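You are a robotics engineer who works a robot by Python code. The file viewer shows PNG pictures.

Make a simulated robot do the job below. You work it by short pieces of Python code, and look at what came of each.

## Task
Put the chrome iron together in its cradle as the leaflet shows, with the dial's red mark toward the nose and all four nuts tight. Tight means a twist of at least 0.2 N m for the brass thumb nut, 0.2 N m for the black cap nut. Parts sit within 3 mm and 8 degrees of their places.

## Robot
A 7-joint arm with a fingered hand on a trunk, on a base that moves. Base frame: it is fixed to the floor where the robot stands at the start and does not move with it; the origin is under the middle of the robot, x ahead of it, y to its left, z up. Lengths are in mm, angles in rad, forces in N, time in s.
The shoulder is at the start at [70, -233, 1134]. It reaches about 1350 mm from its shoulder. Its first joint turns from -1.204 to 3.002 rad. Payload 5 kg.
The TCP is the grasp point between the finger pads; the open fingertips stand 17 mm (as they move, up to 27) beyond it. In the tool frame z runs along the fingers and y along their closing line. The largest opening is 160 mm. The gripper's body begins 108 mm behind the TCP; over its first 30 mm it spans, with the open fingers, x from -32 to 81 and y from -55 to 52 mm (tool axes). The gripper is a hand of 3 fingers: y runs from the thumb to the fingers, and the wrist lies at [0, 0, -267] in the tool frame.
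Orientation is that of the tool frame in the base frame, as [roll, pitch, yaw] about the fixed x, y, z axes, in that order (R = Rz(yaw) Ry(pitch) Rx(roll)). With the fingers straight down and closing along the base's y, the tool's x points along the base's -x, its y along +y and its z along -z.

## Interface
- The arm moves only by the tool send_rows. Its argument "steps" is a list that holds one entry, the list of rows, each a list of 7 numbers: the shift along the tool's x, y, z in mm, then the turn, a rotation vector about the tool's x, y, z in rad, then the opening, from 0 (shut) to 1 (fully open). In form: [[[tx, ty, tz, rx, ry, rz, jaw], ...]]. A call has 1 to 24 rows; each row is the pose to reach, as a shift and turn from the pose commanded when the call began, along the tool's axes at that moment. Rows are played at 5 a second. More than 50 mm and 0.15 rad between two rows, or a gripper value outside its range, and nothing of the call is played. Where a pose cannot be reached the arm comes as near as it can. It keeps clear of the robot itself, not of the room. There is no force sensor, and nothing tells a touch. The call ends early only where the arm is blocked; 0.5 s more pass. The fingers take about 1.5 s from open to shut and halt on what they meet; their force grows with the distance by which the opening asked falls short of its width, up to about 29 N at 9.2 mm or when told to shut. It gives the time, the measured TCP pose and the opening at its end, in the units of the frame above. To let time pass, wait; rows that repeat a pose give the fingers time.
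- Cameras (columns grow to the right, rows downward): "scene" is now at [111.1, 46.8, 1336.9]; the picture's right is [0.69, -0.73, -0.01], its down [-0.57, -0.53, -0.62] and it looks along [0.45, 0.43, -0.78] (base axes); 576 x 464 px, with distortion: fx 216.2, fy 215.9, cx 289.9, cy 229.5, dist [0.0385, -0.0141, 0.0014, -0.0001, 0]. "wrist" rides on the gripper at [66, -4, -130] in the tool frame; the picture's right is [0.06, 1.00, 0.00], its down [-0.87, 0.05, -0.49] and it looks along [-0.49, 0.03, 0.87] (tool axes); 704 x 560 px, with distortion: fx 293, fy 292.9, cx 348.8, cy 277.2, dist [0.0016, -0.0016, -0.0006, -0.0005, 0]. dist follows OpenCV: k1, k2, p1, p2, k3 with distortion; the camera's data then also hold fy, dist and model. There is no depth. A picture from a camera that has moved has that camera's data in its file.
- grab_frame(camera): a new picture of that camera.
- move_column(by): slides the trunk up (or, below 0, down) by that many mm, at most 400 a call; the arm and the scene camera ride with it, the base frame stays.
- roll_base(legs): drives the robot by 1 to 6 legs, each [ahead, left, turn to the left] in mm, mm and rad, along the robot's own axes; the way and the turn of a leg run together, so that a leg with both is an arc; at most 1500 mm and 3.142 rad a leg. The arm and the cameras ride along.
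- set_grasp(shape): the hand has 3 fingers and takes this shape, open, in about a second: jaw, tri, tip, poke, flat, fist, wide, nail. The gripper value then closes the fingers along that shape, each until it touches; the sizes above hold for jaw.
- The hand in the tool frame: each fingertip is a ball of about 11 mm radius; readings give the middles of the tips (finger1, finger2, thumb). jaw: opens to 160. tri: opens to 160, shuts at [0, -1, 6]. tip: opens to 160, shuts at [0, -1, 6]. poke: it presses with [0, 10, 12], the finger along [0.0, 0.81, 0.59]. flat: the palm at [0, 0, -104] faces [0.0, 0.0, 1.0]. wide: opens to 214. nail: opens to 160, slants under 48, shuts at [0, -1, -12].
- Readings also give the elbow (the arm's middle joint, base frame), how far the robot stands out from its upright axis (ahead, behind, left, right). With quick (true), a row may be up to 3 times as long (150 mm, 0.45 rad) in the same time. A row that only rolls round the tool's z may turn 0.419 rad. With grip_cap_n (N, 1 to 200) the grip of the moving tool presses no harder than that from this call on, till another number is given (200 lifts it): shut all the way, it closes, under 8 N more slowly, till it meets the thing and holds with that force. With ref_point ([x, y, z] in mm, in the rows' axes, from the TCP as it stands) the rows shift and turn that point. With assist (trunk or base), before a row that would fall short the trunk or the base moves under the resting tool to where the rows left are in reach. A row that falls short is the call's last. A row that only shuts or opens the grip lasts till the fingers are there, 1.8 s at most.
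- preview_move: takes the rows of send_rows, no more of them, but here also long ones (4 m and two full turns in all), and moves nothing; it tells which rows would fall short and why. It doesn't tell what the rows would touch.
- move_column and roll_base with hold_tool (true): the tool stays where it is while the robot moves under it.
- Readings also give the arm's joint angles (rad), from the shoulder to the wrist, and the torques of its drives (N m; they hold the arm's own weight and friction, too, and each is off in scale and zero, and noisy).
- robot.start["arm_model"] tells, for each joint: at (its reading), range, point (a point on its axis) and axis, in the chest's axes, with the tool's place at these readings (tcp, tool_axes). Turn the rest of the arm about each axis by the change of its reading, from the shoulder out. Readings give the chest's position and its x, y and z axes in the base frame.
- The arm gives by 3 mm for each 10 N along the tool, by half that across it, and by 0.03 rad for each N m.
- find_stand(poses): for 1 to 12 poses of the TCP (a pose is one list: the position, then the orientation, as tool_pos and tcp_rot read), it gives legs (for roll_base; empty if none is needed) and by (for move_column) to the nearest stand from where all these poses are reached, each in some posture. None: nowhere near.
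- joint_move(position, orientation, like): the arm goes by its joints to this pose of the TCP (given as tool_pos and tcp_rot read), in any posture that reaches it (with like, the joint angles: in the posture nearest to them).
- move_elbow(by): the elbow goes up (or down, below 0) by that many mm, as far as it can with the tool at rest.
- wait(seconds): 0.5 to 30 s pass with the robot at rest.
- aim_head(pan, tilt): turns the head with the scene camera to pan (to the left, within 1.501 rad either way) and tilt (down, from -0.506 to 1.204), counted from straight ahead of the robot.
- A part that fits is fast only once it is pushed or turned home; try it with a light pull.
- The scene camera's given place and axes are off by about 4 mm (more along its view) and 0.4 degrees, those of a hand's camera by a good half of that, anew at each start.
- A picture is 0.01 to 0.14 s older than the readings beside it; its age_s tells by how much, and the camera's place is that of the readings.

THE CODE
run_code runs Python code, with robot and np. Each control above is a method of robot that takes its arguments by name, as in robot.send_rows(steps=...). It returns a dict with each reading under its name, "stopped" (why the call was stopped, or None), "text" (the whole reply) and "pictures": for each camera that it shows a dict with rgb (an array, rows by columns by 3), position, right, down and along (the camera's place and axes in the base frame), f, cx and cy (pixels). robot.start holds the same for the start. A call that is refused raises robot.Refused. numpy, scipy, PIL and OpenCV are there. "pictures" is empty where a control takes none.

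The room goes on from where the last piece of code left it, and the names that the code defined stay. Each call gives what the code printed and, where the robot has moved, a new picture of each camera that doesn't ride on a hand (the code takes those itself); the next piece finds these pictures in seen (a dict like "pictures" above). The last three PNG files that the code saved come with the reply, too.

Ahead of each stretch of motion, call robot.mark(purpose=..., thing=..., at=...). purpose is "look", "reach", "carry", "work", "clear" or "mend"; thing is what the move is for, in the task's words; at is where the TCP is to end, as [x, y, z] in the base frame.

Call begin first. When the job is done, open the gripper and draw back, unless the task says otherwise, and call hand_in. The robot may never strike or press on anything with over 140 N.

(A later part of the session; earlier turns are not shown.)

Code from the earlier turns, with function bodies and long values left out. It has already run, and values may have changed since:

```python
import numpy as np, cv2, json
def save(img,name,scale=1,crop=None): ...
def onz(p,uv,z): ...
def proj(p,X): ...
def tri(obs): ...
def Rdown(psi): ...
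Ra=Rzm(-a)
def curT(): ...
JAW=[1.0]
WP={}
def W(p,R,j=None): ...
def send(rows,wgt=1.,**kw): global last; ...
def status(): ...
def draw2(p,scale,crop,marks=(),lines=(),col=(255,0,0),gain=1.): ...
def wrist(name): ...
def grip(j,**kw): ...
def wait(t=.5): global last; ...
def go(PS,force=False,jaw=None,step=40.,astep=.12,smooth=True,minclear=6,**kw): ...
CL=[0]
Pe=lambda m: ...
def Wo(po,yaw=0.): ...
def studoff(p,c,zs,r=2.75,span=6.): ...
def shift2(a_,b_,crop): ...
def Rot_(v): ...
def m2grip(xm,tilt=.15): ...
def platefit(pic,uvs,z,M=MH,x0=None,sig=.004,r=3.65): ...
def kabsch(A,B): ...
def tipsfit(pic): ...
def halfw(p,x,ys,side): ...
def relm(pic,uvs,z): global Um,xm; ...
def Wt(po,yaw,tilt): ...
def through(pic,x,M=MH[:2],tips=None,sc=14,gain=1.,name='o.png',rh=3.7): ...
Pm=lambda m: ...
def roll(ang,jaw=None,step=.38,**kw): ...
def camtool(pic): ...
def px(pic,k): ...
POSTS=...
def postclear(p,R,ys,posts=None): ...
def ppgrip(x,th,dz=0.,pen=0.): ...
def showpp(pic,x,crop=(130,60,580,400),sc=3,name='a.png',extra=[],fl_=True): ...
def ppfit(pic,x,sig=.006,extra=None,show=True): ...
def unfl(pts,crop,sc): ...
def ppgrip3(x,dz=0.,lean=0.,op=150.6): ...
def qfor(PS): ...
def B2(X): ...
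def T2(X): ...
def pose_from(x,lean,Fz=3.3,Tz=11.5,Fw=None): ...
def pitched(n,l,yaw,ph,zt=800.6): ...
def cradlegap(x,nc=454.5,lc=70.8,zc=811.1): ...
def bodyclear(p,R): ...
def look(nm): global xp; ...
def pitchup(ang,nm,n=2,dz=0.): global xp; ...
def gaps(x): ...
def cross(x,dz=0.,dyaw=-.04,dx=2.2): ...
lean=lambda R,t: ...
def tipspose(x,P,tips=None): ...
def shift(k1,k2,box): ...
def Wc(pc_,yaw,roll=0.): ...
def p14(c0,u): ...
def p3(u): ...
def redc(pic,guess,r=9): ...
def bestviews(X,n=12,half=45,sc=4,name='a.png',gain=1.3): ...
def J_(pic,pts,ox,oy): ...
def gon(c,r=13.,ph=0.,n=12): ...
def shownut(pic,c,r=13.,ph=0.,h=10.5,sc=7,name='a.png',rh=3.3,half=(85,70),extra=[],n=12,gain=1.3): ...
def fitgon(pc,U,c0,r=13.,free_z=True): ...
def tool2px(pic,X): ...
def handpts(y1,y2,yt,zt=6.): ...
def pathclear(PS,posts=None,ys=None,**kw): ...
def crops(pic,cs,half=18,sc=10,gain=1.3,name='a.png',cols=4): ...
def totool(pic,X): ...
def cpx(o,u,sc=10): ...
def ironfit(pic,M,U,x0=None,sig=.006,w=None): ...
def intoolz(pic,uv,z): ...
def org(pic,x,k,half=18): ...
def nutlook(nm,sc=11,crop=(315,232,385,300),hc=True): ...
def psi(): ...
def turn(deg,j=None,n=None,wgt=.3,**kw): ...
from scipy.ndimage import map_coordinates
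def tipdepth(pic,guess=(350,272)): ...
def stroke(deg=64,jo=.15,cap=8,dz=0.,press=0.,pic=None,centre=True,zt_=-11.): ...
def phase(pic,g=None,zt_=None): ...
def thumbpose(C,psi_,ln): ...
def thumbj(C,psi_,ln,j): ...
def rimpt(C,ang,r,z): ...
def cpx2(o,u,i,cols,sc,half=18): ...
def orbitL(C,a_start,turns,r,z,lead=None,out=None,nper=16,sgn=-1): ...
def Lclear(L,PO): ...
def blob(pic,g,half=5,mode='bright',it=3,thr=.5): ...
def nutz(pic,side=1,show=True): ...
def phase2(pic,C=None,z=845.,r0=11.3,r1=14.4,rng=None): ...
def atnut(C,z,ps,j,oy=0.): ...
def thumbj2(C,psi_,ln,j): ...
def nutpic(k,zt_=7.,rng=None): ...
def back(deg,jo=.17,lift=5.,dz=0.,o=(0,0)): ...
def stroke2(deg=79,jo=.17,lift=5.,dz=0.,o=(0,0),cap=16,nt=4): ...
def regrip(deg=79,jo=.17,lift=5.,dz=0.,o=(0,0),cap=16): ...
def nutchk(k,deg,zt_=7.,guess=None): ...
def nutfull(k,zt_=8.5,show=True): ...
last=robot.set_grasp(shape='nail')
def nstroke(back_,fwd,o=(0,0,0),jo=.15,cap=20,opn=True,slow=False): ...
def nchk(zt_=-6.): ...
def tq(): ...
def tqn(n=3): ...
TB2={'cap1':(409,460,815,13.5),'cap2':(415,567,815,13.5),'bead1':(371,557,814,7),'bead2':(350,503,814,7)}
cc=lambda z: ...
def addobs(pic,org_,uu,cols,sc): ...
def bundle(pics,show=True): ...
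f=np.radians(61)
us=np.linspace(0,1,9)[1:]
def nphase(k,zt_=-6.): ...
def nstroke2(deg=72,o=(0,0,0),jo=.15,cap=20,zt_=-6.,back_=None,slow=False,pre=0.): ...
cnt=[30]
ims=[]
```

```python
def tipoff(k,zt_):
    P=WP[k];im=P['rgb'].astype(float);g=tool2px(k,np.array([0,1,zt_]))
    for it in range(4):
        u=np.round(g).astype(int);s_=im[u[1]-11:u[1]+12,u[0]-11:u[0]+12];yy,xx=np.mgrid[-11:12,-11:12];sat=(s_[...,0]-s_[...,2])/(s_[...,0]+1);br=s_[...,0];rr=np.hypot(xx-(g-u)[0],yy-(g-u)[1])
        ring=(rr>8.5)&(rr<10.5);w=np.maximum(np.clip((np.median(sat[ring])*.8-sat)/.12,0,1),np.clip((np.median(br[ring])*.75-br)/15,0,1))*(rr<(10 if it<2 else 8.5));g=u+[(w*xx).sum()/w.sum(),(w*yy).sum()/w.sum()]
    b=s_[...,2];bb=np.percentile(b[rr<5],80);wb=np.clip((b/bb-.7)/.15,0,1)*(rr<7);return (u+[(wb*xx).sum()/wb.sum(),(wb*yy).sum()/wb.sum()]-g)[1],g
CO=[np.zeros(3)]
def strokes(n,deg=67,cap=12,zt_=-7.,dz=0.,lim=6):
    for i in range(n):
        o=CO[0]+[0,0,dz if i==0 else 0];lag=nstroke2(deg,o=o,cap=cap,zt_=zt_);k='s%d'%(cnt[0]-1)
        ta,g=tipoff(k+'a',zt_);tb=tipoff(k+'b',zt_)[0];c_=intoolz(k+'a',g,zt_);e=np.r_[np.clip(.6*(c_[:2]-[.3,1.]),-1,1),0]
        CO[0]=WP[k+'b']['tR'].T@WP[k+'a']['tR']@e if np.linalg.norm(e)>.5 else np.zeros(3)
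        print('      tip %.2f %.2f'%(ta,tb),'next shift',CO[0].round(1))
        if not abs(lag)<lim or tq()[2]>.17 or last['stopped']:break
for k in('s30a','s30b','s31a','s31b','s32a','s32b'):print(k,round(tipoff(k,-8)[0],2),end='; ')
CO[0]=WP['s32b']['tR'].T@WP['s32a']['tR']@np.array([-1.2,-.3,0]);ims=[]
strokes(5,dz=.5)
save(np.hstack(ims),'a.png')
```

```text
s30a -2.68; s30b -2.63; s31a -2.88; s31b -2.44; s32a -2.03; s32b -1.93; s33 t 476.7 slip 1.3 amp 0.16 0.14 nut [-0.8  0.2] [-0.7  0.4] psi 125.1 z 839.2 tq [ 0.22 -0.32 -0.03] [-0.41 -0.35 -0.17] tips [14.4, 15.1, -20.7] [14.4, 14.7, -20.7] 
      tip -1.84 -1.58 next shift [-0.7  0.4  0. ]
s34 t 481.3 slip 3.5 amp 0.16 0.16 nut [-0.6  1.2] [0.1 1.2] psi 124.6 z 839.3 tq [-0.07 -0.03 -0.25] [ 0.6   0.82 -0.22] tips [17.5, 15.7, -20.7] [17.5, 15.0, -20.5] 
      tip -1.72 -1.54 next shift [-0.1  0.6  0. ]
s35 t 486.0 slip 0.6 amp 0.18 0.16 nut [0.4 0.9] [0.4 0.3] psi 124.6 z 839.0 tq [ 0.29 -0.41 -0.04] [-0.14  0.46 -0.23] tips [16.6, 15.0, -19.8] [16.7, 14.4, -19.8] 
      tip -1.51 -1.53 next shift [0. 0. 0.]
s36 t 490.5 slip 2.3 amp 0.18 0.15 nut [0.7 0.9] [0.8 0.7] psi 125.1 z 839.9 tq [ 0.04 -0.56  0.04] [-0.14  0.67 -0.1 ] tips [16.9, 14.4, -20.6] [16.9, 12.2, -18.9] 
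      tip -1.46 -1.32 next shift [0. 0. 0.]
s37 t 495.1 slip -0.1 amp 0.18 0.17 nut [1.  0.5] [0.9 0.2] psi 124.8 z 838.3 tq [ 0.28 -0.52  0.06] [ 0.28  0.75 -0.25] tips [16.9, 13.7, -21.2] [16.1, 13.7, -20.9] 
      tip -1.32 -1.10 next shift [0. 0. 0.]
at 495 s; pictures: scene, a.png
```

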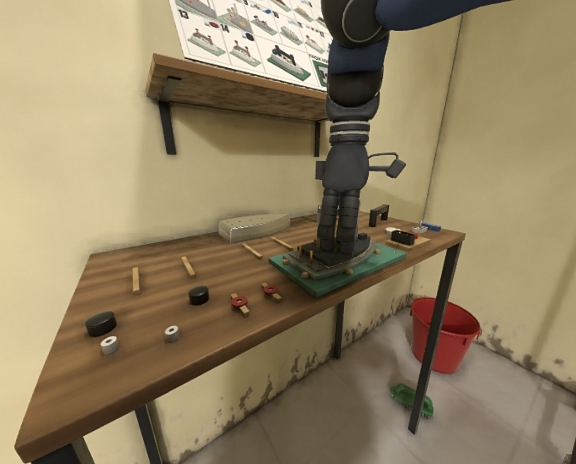

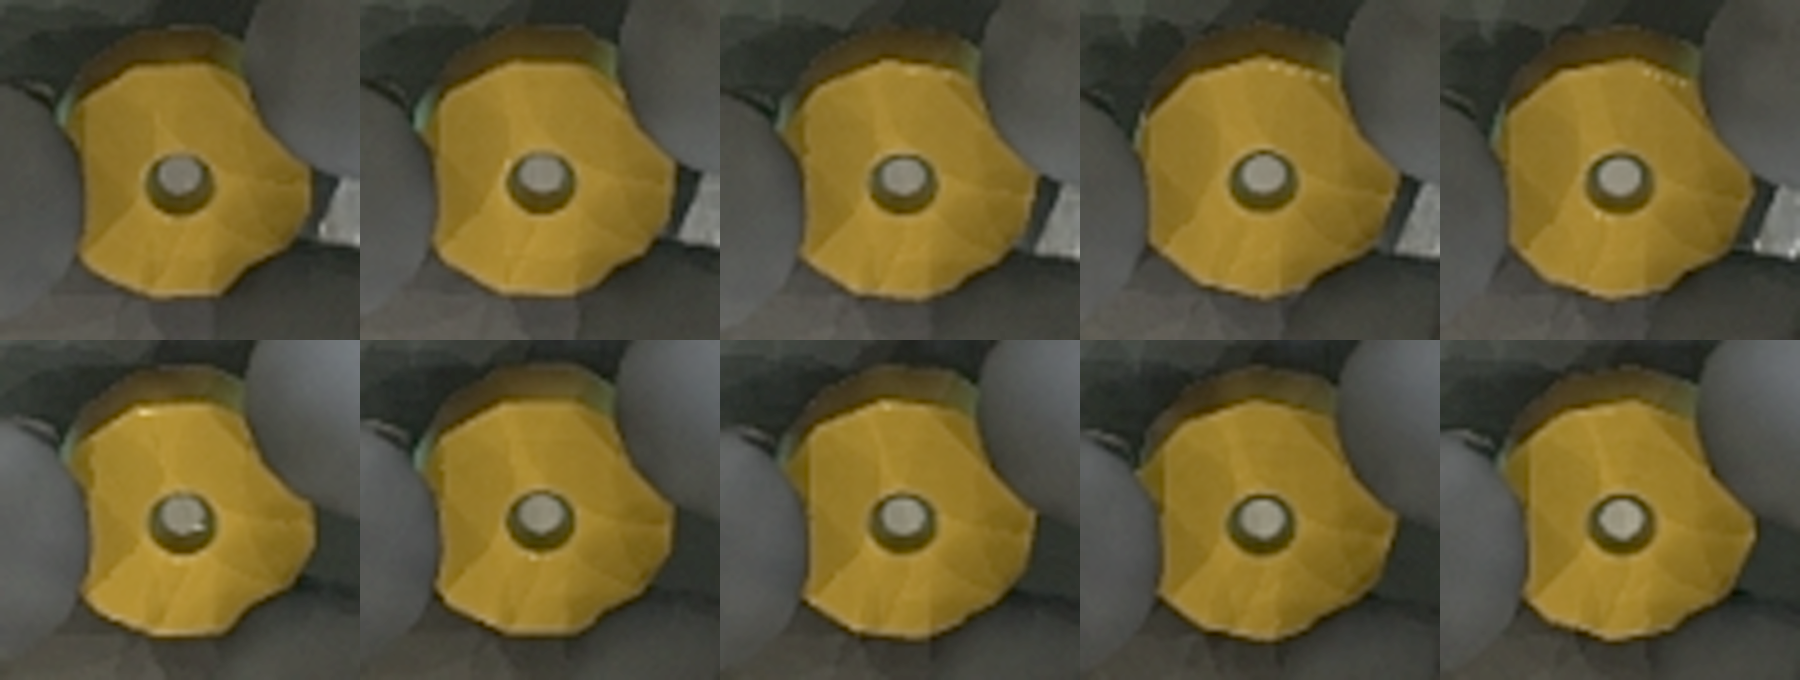

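```python
ims=[]
strokes(9,zt_=-6.,cap=14)
save(np.hstack(ims[-5:]),'a.png')
```

```text
s38 t 499.8 slip -0.9 amp 0.17 0.14 nut [1.2 0.6] [1.4 0.5] psi 125.1 z 840.2 tq [ 0.22 -1.21 -0.08] [-0.89  1.34 -0.01] tips [18.1, 12.4, -22.8] [16.7, 10.5, -20.8] 
      tip -1.05 -0.85 next shift [-0.  -0.6  0. ]
s39 t 504.4 slip -0.3 amp 0.14 0.14 nut [-0.7  1.3] [-0.3  0.8] psi 125.0 z 838.8 tq [ 0.48 -0.58 -0.09] [ 0.82  0.47 -0.14] tips [15.7, 15.6, -19.8] [16.2, 15.2, -19.4] 
      tip -0.92 -0.63 next shift [-0.1  0.6 -0. ]
s40 t 509.1 slip 1.4 amp 0.18 0.15 nut [0.8 0.8] [1.  0.6] psi 124.9 z 840.0 tq [ 0.2  -1.27 -0.16] [-0.38  0.83 -0.3 ] tips [17.1, 12.8, -22.5] [17.1, 12.0, -20.0] 
      tip -0.82 -0.78 next shift [0. 0. 0.]
s41 t 513.8 slip -0.6 amp 0.17 0.17 nut [0.3 1.1] [0.6 0.6] psi 124.9 z 839.3 tq [ 0.49 -0.47  0.01] [ 0.85  0.73 -0.15] tips [17.1, 15.6, -20.0] [17.3, 15.6, -20.2] 
      tip -0.64 -0.58 next shift [0. 0. 0.]
s42 t 518.3 slip 1.7 amp 0.15 0.15 nut [1.2 0.9] [1.2 0.5] psi 124.7 z 839.2 tq [ 0.36 -0.91  0.05] [ 0.24  0.62 -0.05] tips [17.3, 12.9, -21.9] [15.9, 12.9, -20.3] 
      tip -0.64 -0.49 next shift [ 0.1 -0.5  0. ]
s43 t 523.1 slip -0.9 amp 0.15 0.14 nut [-0.2  1.8] [0.1 1.4] psi 124.8 z 839.2 tq [ 0.32 -0.23  0.06] [ 0.98  1.01 -0.3 ] tips [17.3, 15.9, -19.6] [17.3, 15.9, -19.6] 
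      tip -0.22 -0.01 next shift [ 0.3  0.4 -0. ]
s44 t 527.9 slip 2.6 amp 0.18 0.18 nut [0.7 0.7] [0.8 0.2] psi 124.8 z 841.1 tq [ 0.06 -0.41 -0.09] [ 0.23  0.27 -0.14] tips [17.3, 14.1, -21.0] [16.4, 14.1, -20.7] 
      tip -0.04 -0.05 next shift [0. 0. 0.]
s45 t 532.5 slip -1.0 amp 0.17 0.18 nut [0.2 0.8] [0.3 0.4] psi 124.7 z 839.1 tq [ 0.31 -0.16 -0.14] [0.73 1.07 0.07] tips [16.6, 14.9, -21.3] [16.4, 14.9, -19.8] 
      tip 0.17 0.26 next shift [0. 0. 0.]
s46 t 537.2 slip 1.5 amp 0.17 0.15 nut [0.6 0.8] [0.8 0.4] psi 124.8 z 838.9 tq [-0.08 -0.62 -0.02] [0.12 0.63 0.01] tips [17.6, 14.0, -21.5] [16.1, 14.2, -19.6] 
      tip 0.23 0.40 next shift [0. 0. 0.]
at 537 s; pictures: scene, a.png
```

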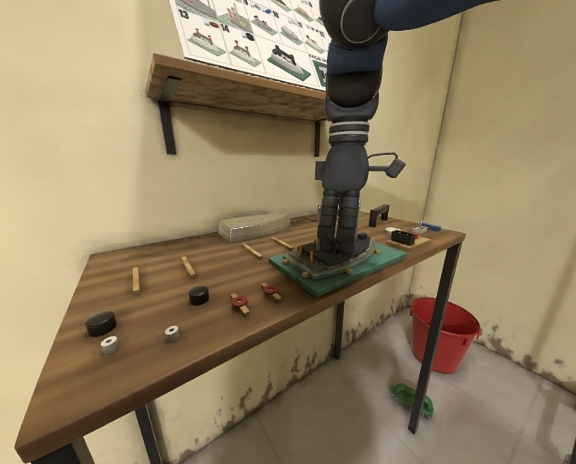

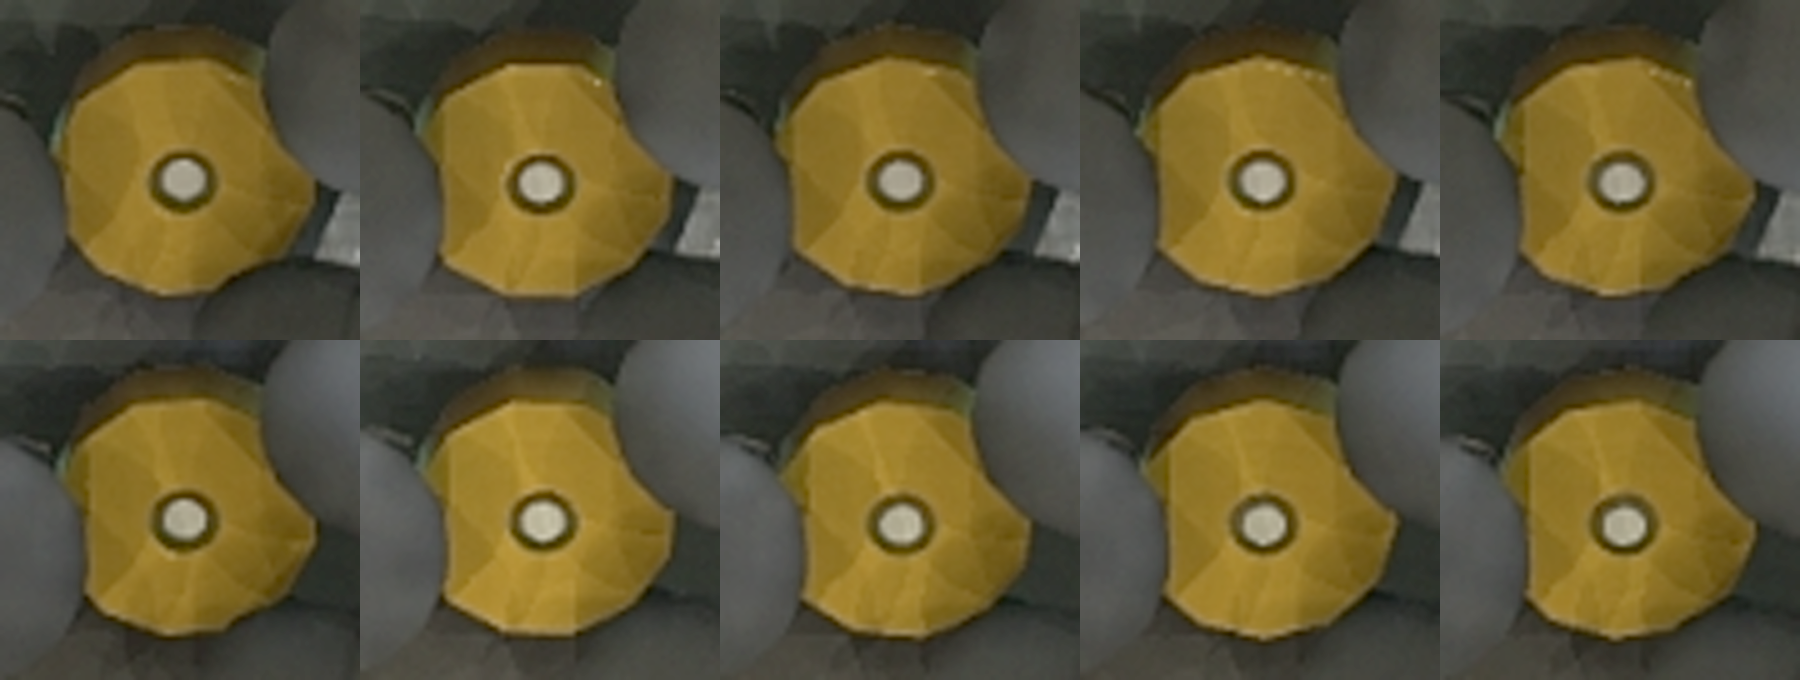

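```python
ims=[]
strokes(9,zt_=-5.,cap=20,dz=.5,lim=5)
ims.append(np.vstack([nphase.__globals__['draw2'](WP[k],5,(np.round(tipoff(k,-6)[1][0])-36,np.round(tipoff(k,-6)[1][1])-36,np.round(tipoff(k,-6)[1][0])+36,np.round(tipoff(k,-6)[1][1])+32),gain=1.5) for k in('s25','s26_0')]))
save(np.hstack(ims[-5:]),'a.png')
```

```text
s47 t 542.3 slip -1.5 amp 0.15 0.13 nut [0. 1.] [-0.  1.] psi 124.8 z 839.0 tq [ 0.29 -0.13 -0.09] [ 0.76  0.46 -0.07] tips [17.6, 14.7, -19.6] [17.4, 14.7, -19.6] 
      tip 0.28 0.35 next shift [0. 0. 0.]
s48 t 546.9 slip 2.1 amp 0.17 0.19 nut [0. 1.] [0.2 0.7] psi 125.0 z 838.8 tq [ 0.31 -0.54 -0.01] [-0.3   0.91 -0.22] tips [16.0, 14.6, -19.6] [16.0, 13.7, -19.6] 
      tip 0.50 0.60 next shift [0. 0. 0.]
s49 t 551.7 slip -0.5 amp 0.17 0.18 nut [-0.2  1.5] [-0.2  1.2] psi 125.3 z 838.8 tq [ 0.28 -0.2  -0.09] [ 0.78  0.66 -0.01] tips [17.2, 15.7, -19.6] [17.2, 15.7, -19.6] 
      tip 0.62 0.64 next shift [0. 0. 0.]
s50 t 556.2 slip 2.0 amp 0.17 0.17 nut [0.3 1.3] [0.7 1.3] psi 124.9 z 839.0 tq [-0.19 -0.81 -0.06] [ 0.56  0.94 -0.17] tips [17.2, 14.5, -19.6] [16.8, 14.5, -19.3] 
      tip 0.61 0.99 next shift [0. 0. 0.]
s51 t 560.9 slip 0.3 amp 0.14 0.14 nut [0.6 1.5] [0.6 1.4] psi 124.9 z 838.4 tq [ 0.33 -0.55  0.01] [0.76 2.01 0.16] tips [17.3, 16.0, -19.5] [17.3, 16.0, -19.7] 
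      tip 0.91 1.03 next shift [0. 0. 0.]
s52 t 565.8 slip 12.5 amp 0.17 0.19 nut [-0.   1.4] [-0.8  1.3] psi 125.4 z 837.7 tq [ 0.18 -0.34 -0.03] [1.08 0.57 0.32] tips [17.7, 15.8, -19.2] [14.4, 15.4, -19.2] 
      tip 0.97 1.17 next shift [0. 0. 0.]
at 566 s; pictures: scene, a.png
```

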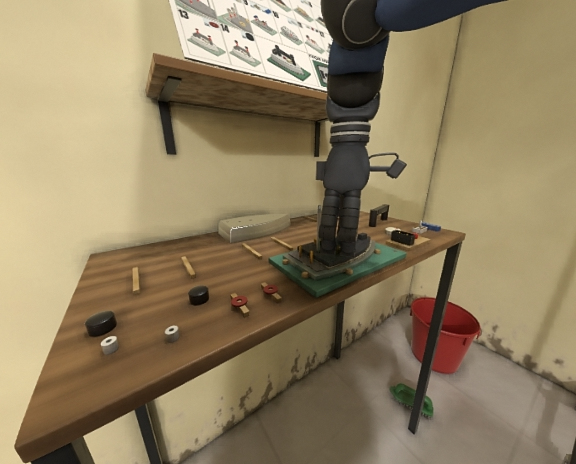

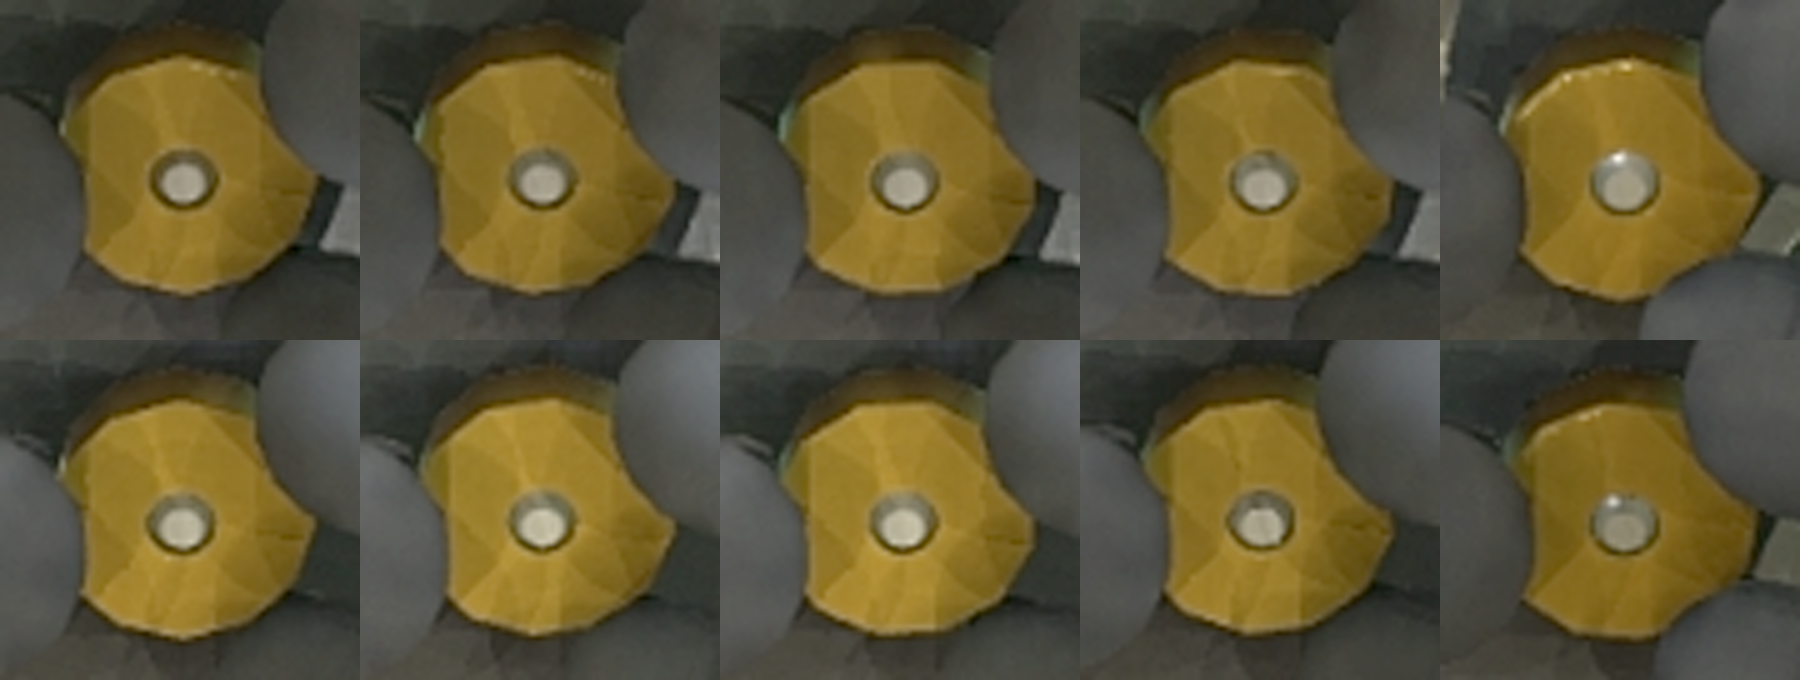

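```python
send([[0,0,0,0,0,0.,0.],[0,0,0,0,0,.055,0.]],wgt=.05,grip_cap_n=200);status();print(last['fingertips'])
for i in range(2): wait(.5)
B=nphase('s53',-5.);print(B[:3],psi());save(B[3],'a.png')
```

```text
t 566.4 tcp [354.9 222.4 837.7] z [ 0.005  0.002 -1.   ] y [-0.54   0.842 -0.001] meas-cmd [-1.  -2.5 -1.1] [-1.  -3.9 14.4] open 11.6 
   q [2.62, 0.321, -1.808, 1.958, -1.26, 0.953, 0.192] tq [32.99, 1.36, 14.73, -13.54, 1.52, 0.64, -0.06] clear 110 
[[15.3, 14.4, -11.7], [-14.8, 15.4, -11.3], [-0.3, -19.2, -13.9]]
566.9 opening 11.5 tips [[15.3, 14.4, -11.7], [-14.8, 15.4, -11.3], [-0.3, -19.2, -13.9]] tq [32.17, 0.47, 15.49, -13.11, 1.34, 0.92, 0.25] [354.9 222.5 837.8]
567.4 opening 11.5 tips [[15.3, 14.4, -11.7], [-14.8, 15.4, -11.3], [-0.3, -19.2, -13.9]] tq [33.12, 0.29, 15.61, -13.16, 1.57, 0.87, 0.34] [354.9 222.5 837.8]
(np.float64(27.10806332459694), array([-0.782,  1.383, -5.   ]), np.float64(0.18)) 122.29193667540305
at 567 s; pictures: scene, a.png
```

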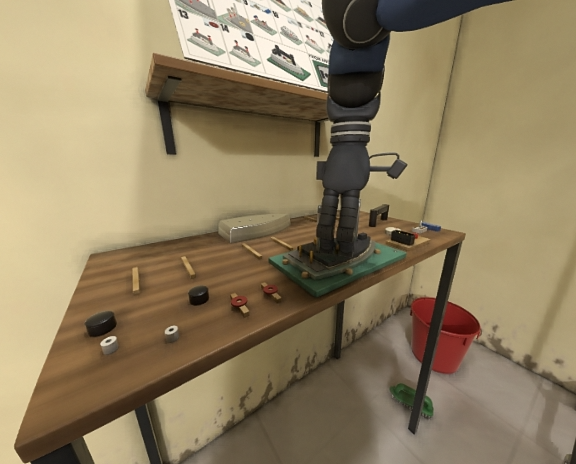

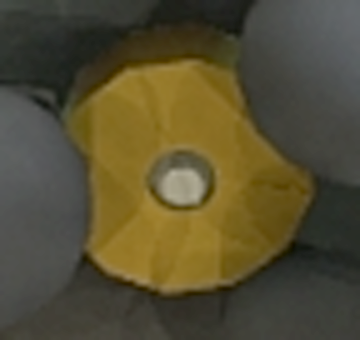

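```python
b=np.radians(40);o=[-.3,0,0]
send([[0,0,0,0,0,0,.16],[0,0,0,0,0,-b*.42,.16],[0,0,0,0,0,-b*.85,.16],o+[0,0,-b,.16]],wgt=.5,grip_cap_n=200)
p0_,im0=nutfull('s54',zt_=-5.);print(tq())
a_=np.radians(22)
send([[0,0,0,0,0,0,0.],[0,0,0,0,0,.01,0.],[0,0,0,0,0,a_*.33,0.],[0,0,0,0,0,a_*.67,0.],[0,0,0,0,0,a_,0.]],wgt=.05);status();print(last['fingertips']);wait(.5)
wrist('s55')
robot.mark(purpose='clear',thing='second brass thumb nut',at=B2([356,222,935]).tolist())
grip(.17);p1_,im1=nutfull('s56',zt_=-5.)
save(np.hstack([im0,draw2(WP['s55'],6,(310,225,390,297),gain=1.5),im1]),'a.png')
```

```text
s54 phase 29.9 amp 0.15 r 12.71 in tool [ 0.7  0.8 -5. ] tip off [0.22 1.04]
[ 0.05 -0.1  -0.04]
t 571.3 tcp [356.2 223.6 838.3] z [ 0.003 -0.001 -1.   ] y [-0.776  0.631 -0.004] meas-cmd [-0.  -1.2 -0.3] [-4.1 -2.5 17.3] open 11.7 
   q [2.641, 0.314, -1.831, 1.962, -1.23, 0.962, -0.115] tq [32.43, 3.73, 12.99, -12.28, -0.09, 0.73, 0.39] clear 110 
[[14.8, 17.7, -11.3], [-15.2, 15.8, -11.1], [0.0, -20.1, -13.3]]
571.8 opening 11.7 tips [[14.8, 17.7, -11.3], [-15.2, 15.8, -11.1], [0.0, -20.1, -13.3]] tq [32.18, 4.06, 12.37, -11.82, -0.09, 0.63, 0.17] [356.2 223.6 838.4]
opening 25.6 tips [[15.7, 24.3, -12.2], [-15.3, 24.0, -12.1], [0.4, -26.3, -13.3]]
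s56 phase 13.4 amp 0.15 r 12.73 in tool [ 0.2  0.3 -5. ] tip off [-0.02  1.18]
at 573 s; pictures: scene, a.png
```

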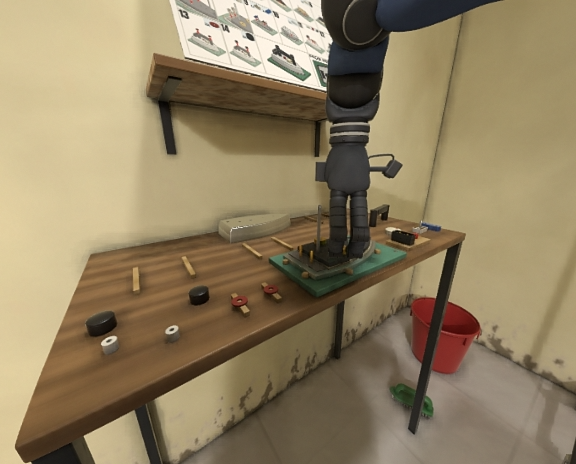

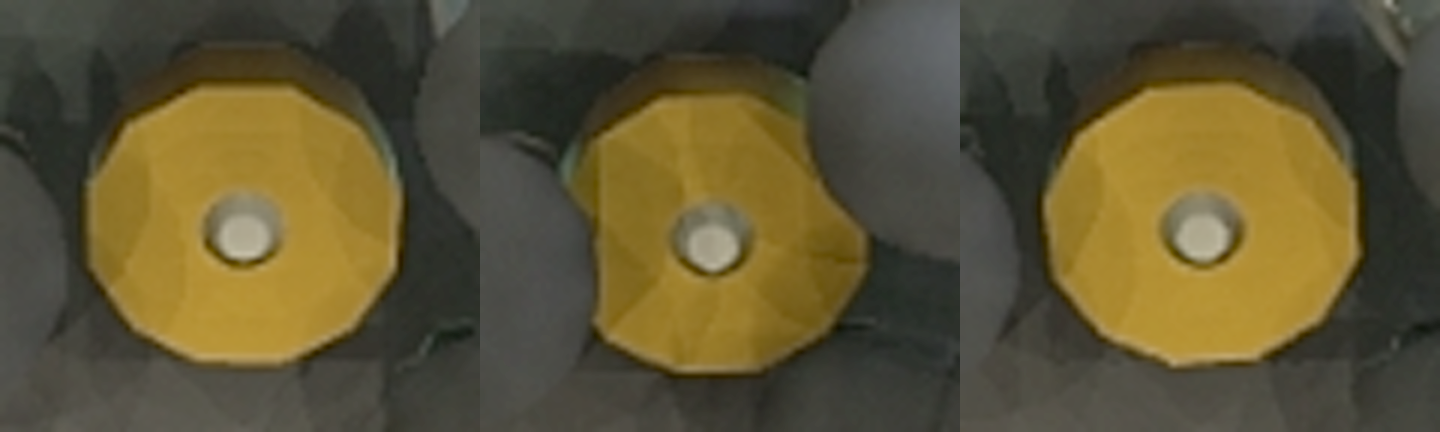

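```python
status()
robot.mark(purpose='work',thing='second brass thumb nut',at=B2([356,222.8,839]).tolist())
b=np.radians(44);o=[0,0,-.8]
send([[0,0,-1,0,0,-.12,.16],[0,0,-1,0,0,-.4,.16],[0,0,-1,0,0,-b+.08,.16],o+[0,0,-b,.16]],wgt=.5,grip_cap_n=200)
p0_,im0=nutfull('s57',zt_=-4.5);status()
a_=np.radians(22)
send([[0,0,0,0,0,0,0.],[0,0,0,0,0,.01,0.],[0,0,0,0,0,a_*.33,0.],[0,0,0,0,0,a_*.67,0.],[0,0,0,0,0,a_,0.]],wgt=.05);status();print(last['fingertips']);wait(.5)
wrist('s58')
grip(.17);status();p1_,im1=nutfull('s59',zt_=-4.5)
save(np.hstack([im0,draw2(WP['s58'],6,(310,225,390,297),gain=1.5),im1]),'a.png')
```

```text
t 572.9 tcp [356.2 223.8 837.6] z [ 0.002  0.001 -1.   ] y [-0.767  0.642 -0.001] meas-cmd [-0.1 -0.6 -0.6] [-0.8 -0.5  1.4] open 25.6 
   q [2.635, 0.316, -1.829, 1.962, -1.23, 0.962, -0.099] tq [32.03, 3.61, 12.81, -13.14, -0.07, -0.09, 0.0] clear 110 
s57 phase 12.9 amp 0.16 r 12.64 in tool [ 0.4  2.1 -4.5] tip off [-0.01  1.06]
t 574.3 tcp [357.  224.6 839.9] z [-0.001  0.007 -1.   ] y [-0.997 -0.075  0.001] meas-cmd [0.7 0.1 0.8] [4.5 2.2 4.9] open 26.2 
   q [2.702, 0.297, -1.916, 1.965, -1.122, 0.997, -0.846] tq [30.72, 5.64, 11.97, -12.6, -0.05, -0.13, -0.16] clear 112 
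t 576.1 tcp [357.2 223.4 840. ] z [ 0.003  0.007 -1.   ] y [-0.953  0.303 -0.001] meas-cmd [ 0.9 -1.   0.9] [ 5.  -1.8  5.8] open 10.8 
   q [2.67, 0.309, -1.871, 1.962, -1.175, 0.981, -0.476] tq [30.62, 1.82, 11.05, -11.75, -0.82, 0.18, -0.14] clear 112 
[[14.6, 16.6, -12.1], [-14.8, 14.1, -11.5], [-0.4, -18.8, -13.5]]
576.6 opening 10.7 tips [[14.6, 16.6, -12.1], [-14.8, 14.1, -11.5], [-0.4, -18.8, -13.5]] tq [30.08, 2.43, 11.01, -11.57, -0.09, 0.43, 0.0] [357.1 223.5 840. ]
opening 26.5 tips [[15.0, 24.2, -10.7], [-14.8, 24.2, -11.7], [0.5, -26.0, -13.6]]
t 577.9 tcp [356.3 225.  838.2] z [ 0.002  0.007 -1.   ] y [-0.95   0.312  0.001] meas-cmd [ 0.   0.5 -0.6] [ 3.3 -0.4 -2.4] open 26.5 
   q [2.669, 0.307, -1.871, 1.963, -1.176, 0.981, -0.468] tq [31.56, 3.56, 11.12, -12.75, -0.08, -0.07, -0.13] clear 110 
s59 phase 12.6 amp 0.15 r 12.71 in tool [ 1.1  0.9 -4.5] tip off [0.15 1.25]
at 578 s; pictures: scene, a.png
```

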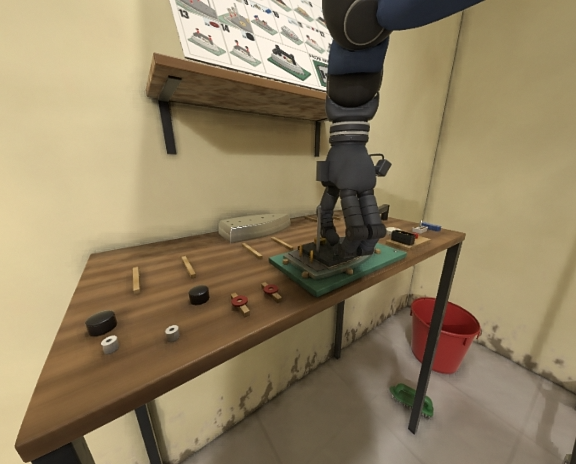

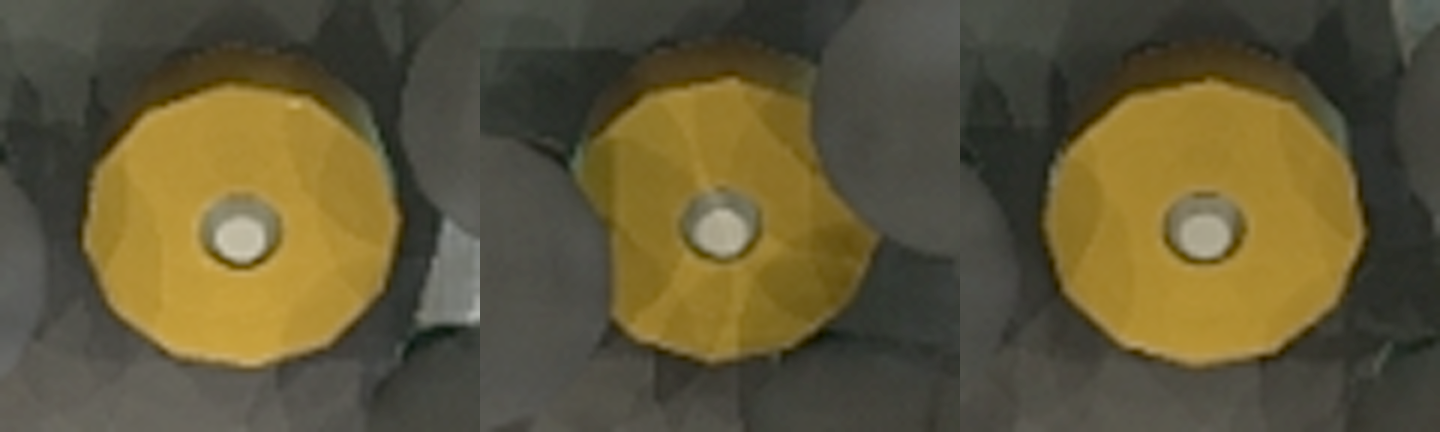

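```python
bestviews([350,503,808],n=8,name='a.png',half=30,sc=6);bestviews([371,557,808],n=8,name='b.png',half=30,sc=6)
POSTS['snear']=(355.5,222.5,844.5,13);POSTS['sfar']=(411.4,222.5,844.5,13);POSTS['tfar']=(399.5,280,847.5,2);POSTS['tnear']=(367.7,280,847.5,2)
for nm,c,pss in(('tfar',(399.5,280),range(95,135,5)),('tnear',(367.7,280),range(50,90,5))):
    for ps in pss:
        o=postclear(np.r_[c,838],Rdown(np.radians(ps)),(17,17,22),{k:v for k,v in POSTS.items() if k!=nm});print(nm,ps,{k:v[0] for k,v in o.items() if v[0]<8})
```

```text
tfar 95 {'rear': 3.4, 'sfar': 1.8}
tfar 100 {'rear': 5.7, 'sfar': 1.5, 'tnear': 7.8}
tfar 105 {'sfar': 1.5, 'tnear': 5.8}
tfar 110 {'sfar': 1.9, 'tnear': 4.0}
tfar 115 {'sfar': 2.5, 'tnear': 2.2}
tfar 120 {'sfar': 3.8, 'tnear': 0.5}
tfar 125 {'sfar': 5.7, 'tnear': -0.9}
tfar 130 {'tnear': -2.1}
tnear 50 {'snear': 7.9, 'tfar': -2.1}
tnear 55 {'snear': 5.6, 'tfar': -0.9}
tnear 60 {'snear': 3.7, 'tfar': 0.5}
tnear 65 {'snear': 2.5, 'tfar': 2.2}
tnear 70 {'snear': 1.9, 'tfar': 4.0}
tnear 75 {'rear': 7.0, 'snear': 1.6, 'tfar': 5.8}
tnear 80 {'rear': 4.7, 'snear': 1.5, 'tfar': 7.8}
tnear 85 {'rear': 2.4, 'snear': 1.8}
at 578 s; pictures: a.png, b.png
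```

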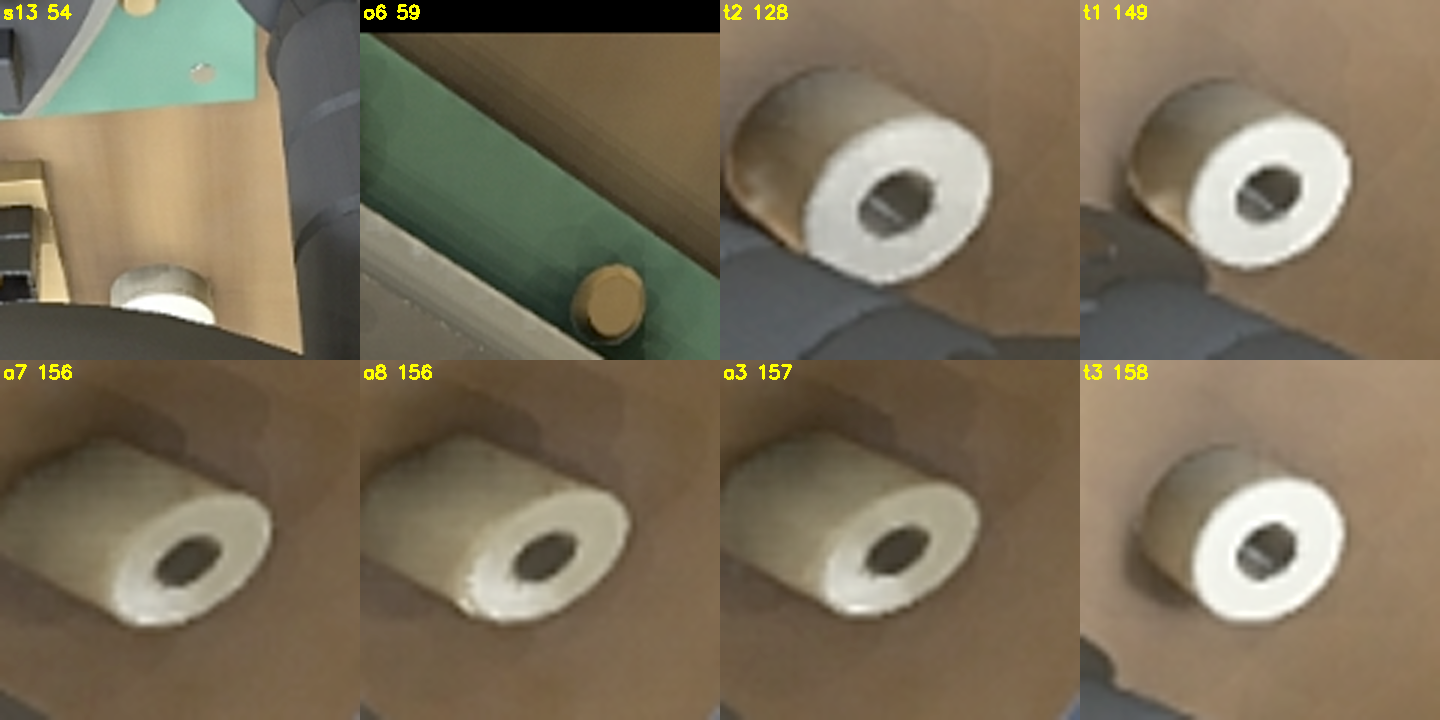

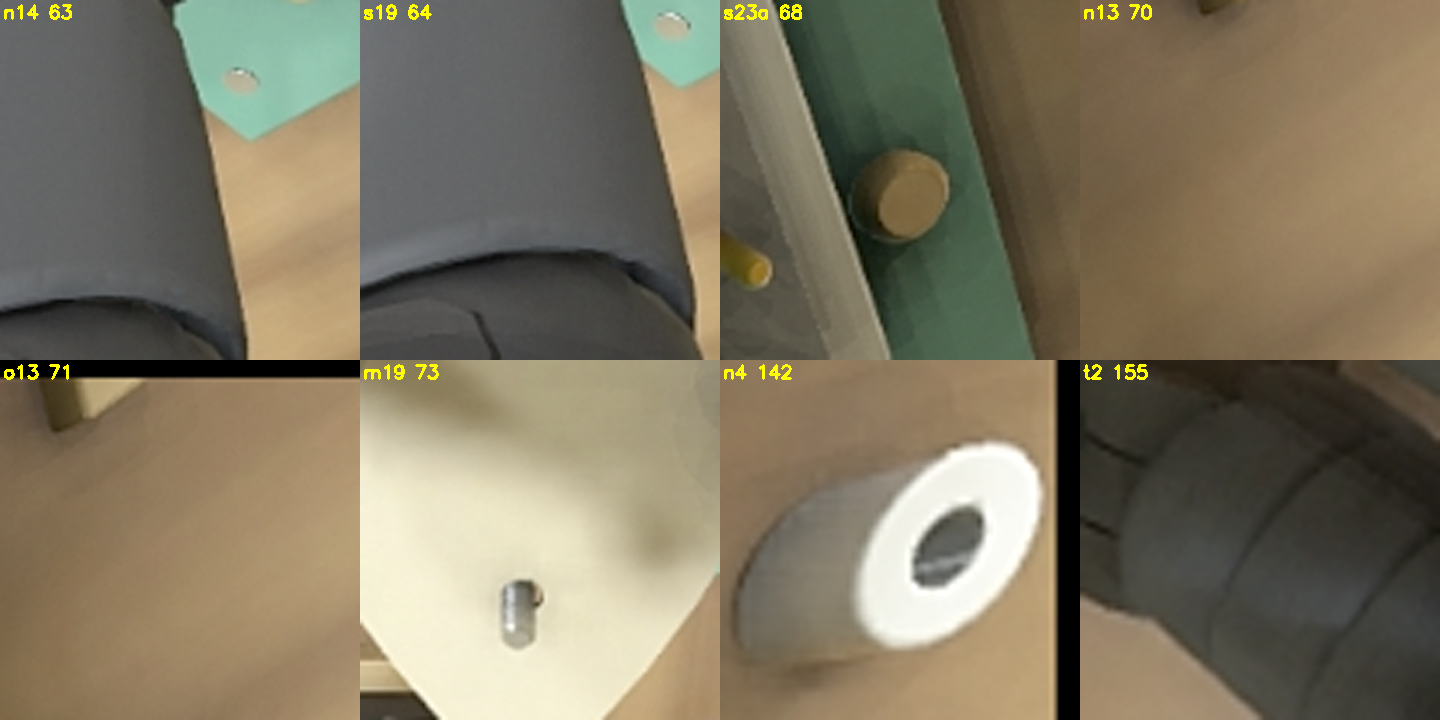

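```python
def bv(k,X,uv,i,half=30,sc=6):
    u=np.round(proj(WP[k],B2(X))).astype(int);return cpx(u-half,(uv[0]-i%4*2*half*sc,uv[1]-i//4*2*half*sc),sc)
X=[350,503,808]
ob=[('t2',bv('t2',X,(896,203),2)),('t1',bv('t1',X,(1269,194),3)),('a7',bv('a7',X,(188,561),4)),('t3',bv('t3',X,(1267,551),7))]
r=tri([(camtool(k),u) for k,u in ob]);print(T2(r[0] if isinstance(r,tuple) else r))
for k,u in ob:print(k,T2(onz(camtool(k),u,813.)))
u=bv('n4',[371,557,808],(949,546),6);print(T2(onz(camtool('n4'),u,813.)))
ims=[]
for k,u in ob[:2]+ob[3:]:
    pc=camtool(k);zt={'t1':812.5,'t2':812,'t3':813}[k];c=T2(onz(pc,u,zt));t=np.linspace(0,2*np.pi,40);ring=lambda r_,z:B2(np.c_[c[0]+r_*np.cos(t),c[1]+r_*np.sin(t),np.full(40,z)]);ui=np.round(u).astype(int)
    ims.append(draw2(pc,9,(ui[0]-32,ui[1]-26,ui[0]+20,ui[1]+20),lines=[ring(6.5,zt),ring(2.5,zt),ring(6.5,zt-12)]))
save(np.hstack(ims),'a.png')
```

```text
[349.151 504.346 811.587]
t2 [350.668 504.283 813.   ]
t1 [349.568 503.684 813.   ]
a7 [350.904 503.892 813.   ]
t3 [349.776 503.383 813.   ]
[371.72 559.53 813.  ]
at 578 s; pictures: a.png
```

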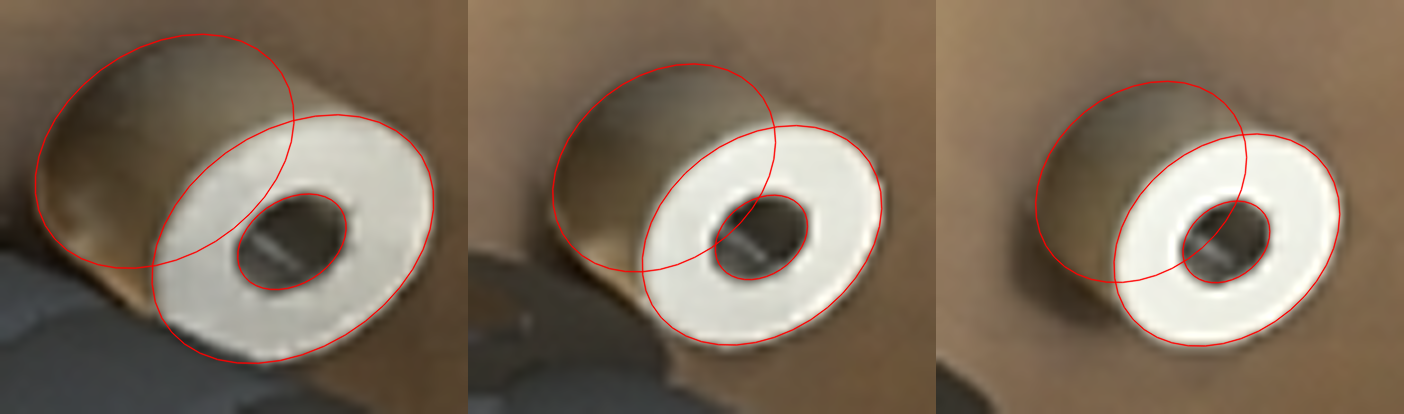

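```python
p,R=curT();p=T2(p);R=Ra.T@R
B1=np.array([371.5,559.3]);B2_=np.array([349.8,503.9])
TB2['bead1']=(B1[0],B1[1],813,6.5);TB2['bead2']=(B2_[0],B2_[1],813,6.5)
robot.mark(purpose='reach',thing='first white bead',at=B2([B1[0],B1[1],801]).tolist())
Rb=Rdown(np.radians(105));t_=np.r_[B1,0]-Rb[:,1]*3.5
PS=[W(p+[0,0,20],R,.17),W([352,224,900],R,.15),W([350,240,942],Rdown(np.radians(156)),.12),W([356,340,940],Rdown(np.radians(135)),.1),W([368,480,890],Rdown(np.radians(115)),.1),W(t_+[0,-6,850],Rb,.1),W(t_+[0,0,826],Rb,.1)]
PO=dict(POSTS);PO.pop('snear');PO.update(TB2)
L=pathclear(PS,PO,step=35.,astep=.14)
if CL[0]>8:
    go(PS,step=35.,astep=.14)
    wrist('b1');save(WP['b1']['rgb'],'a.png',1.5);print(last['fingertips'])
```

```text
{'rear': (20.8, 36, 0), 'sfar': (16.1, 38, 0), 'pin1': (21.9, 36, 0), 'cap2': (20.9, 18, 14), 'bead1': (18.6, 0, 14)}
rows 15 err 0.0 clear min 98 end 98 q end [ 2.54 -0.05 -1.29  1.95 -1.24  0.95  1.14] | every row is in reach
rows 15 err 0.0 clear min 98 end 98 q end [ 2.54 -0.05 -1.29  1.95 -1.24  0.95  1.14] | every row is in reach
t 581.9 tcp [371.  555.4 826.1] z [-0.001  0.001 -1.   ] y [-0.262  0.965  0.002] meas-cmd [-0.6 -0.  -0.4] [ 4.7  0.8 -0.6] open 16.9 
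   q [2.564, -0.035, -1.316, 1.965, -1.187, 0.953, 1.159] tq [24.66, 18.34, 11.45, -12.7, 0.09, 0.03, 0.01] clear 98 
[[14.7, 18.0, -11.8], [-14.6, 18.9, -11.3], [0.4, -20.5, -13.0]]
at 582 s; pictures: scene, a.png
```

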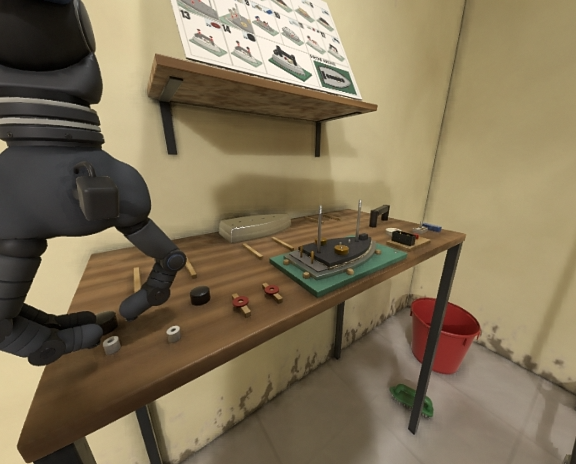

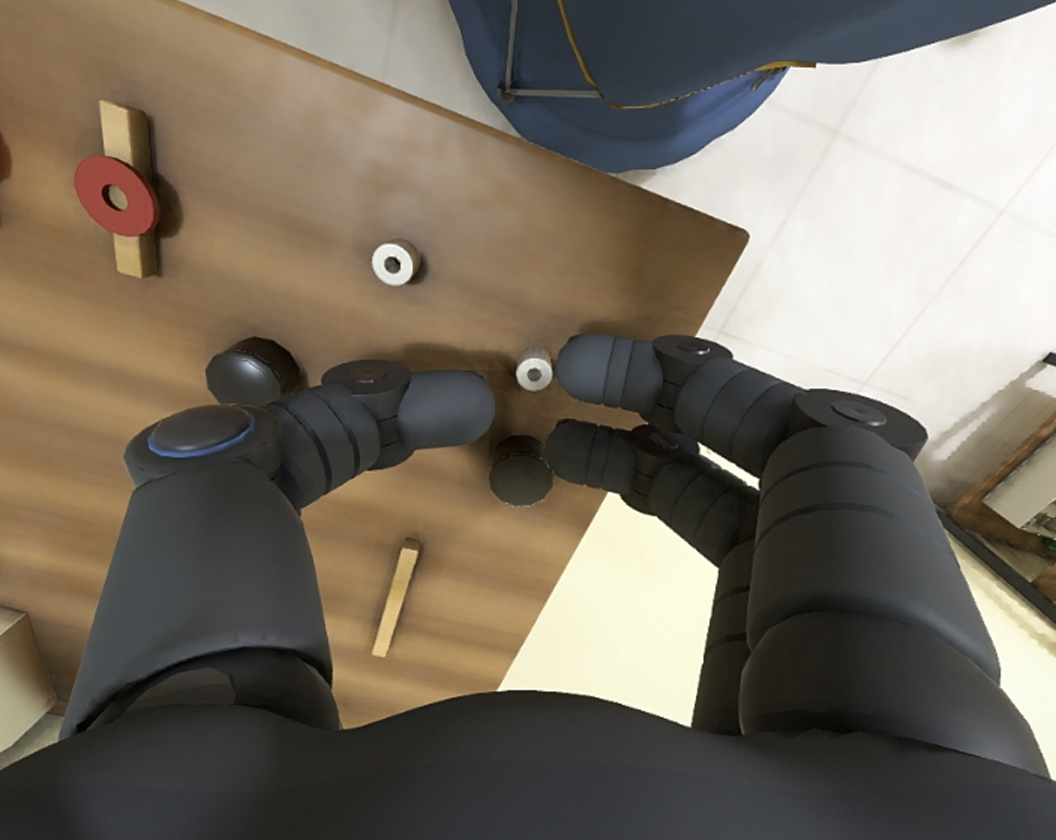

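```python
def ringfit(k,c0,r,ch=lambda im:im[...,2],sgn=-1,rng=None,dr=1.5,its=4):
    """fits a level circle of about radius r round tool point c0 to the edge in picture k; returns centre in tool frame and radius"""
    pc=camtool(k);P=WP[k];Y=ch(P['rgb'].astype(float));c=np.array(c0,float);rng=np.arange(0,360,4.) if rng is None else rng
    for it in range(its):
        out=[]
        for t in np.radians(rng):
            d=dr*(2 if it==0 else 1 if it==1 else .6);rr=np.arange(max(r-d,.3),r+d,.05);uv=proj(pc,P['tp']+np.c_[c[0]+rr*np.cos(t),c[1]+rr*np.sin(t),np.full(len(rr),c[2])]@P['tR'].T);v_=map_coordinates(Y,[uv[:,1],uv[:,0]],order=3)
            g_=sgn*np.gradient(v_);i=g_.argmax();w=np.clip(g_-g_[i]*.6,0,None)+1e-9;out.append((t,(w*rr).sum()/w.sum(),max(g_[i],1e-6)))
        t,rad,s=np.array(out).T;A=np.c_[np.ones(len(t)),np.cos(t),np.sin(t)];w0=np.clip(s/np.median(s),0,1)**2;w=w0
        for _ in range(6):
            co=np.linalg.lstsq(A*w[:,None],rad*w,rcond=None)[0];e=rad-A@co;w=w0/np.sqrt(1+(e/.12)**2)
        c=c+[co[1],co[2],0]
        if it>0:r=co[0]
    return c,round(co[0],2)
zt=T2(curT()[0])[2]-812.6
c,r=ringfit('b1',intoolz('b1',np.array([356,249.5]),zt),6.5);print(c,r)
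d=c-[0,4.2,-11.8]
send([[*(d*[.8,.8,.4]),0,0,0,.1],[*(d*[1,1,.8]),0,0,0,.1],[*d,0,0,0,.1]]);status()
wrist('b2');c,r=ringfit('b2',[0,4.2,-11.8],6.5);print(c,r,last['fingertips'])
save(draw2(WP['b2'],8,(305,228,400,318),gain=1.3),'a.png')
```

```text
[ 0.278  4.481 13.5  ] 6.47
t 582.9 tcp [372.4 556.  801.2] z [-0.001 -0.001 -1.   ] y [-0.262  0.965 -0.001] meas-cmd [ 0.7  0.4 -0. ] [2.2 0.3 0.3] open 16.9 
   q [2.529, -0.049, -1.314, 2.002, -1.171, 0.908, 1.201] tq [25.81, 18.54, 12.78, -13.29, -0.01, -0.01, -0.05] clear 73 
[ -0.504   4.123 -11.8  ] 6.47 [[14.7, 18.0, -11.8], [-14.6, 18.9, -11.3], [0.4, -20.5, -13.0]]
at 583 s; pictures: scene, a.png
```

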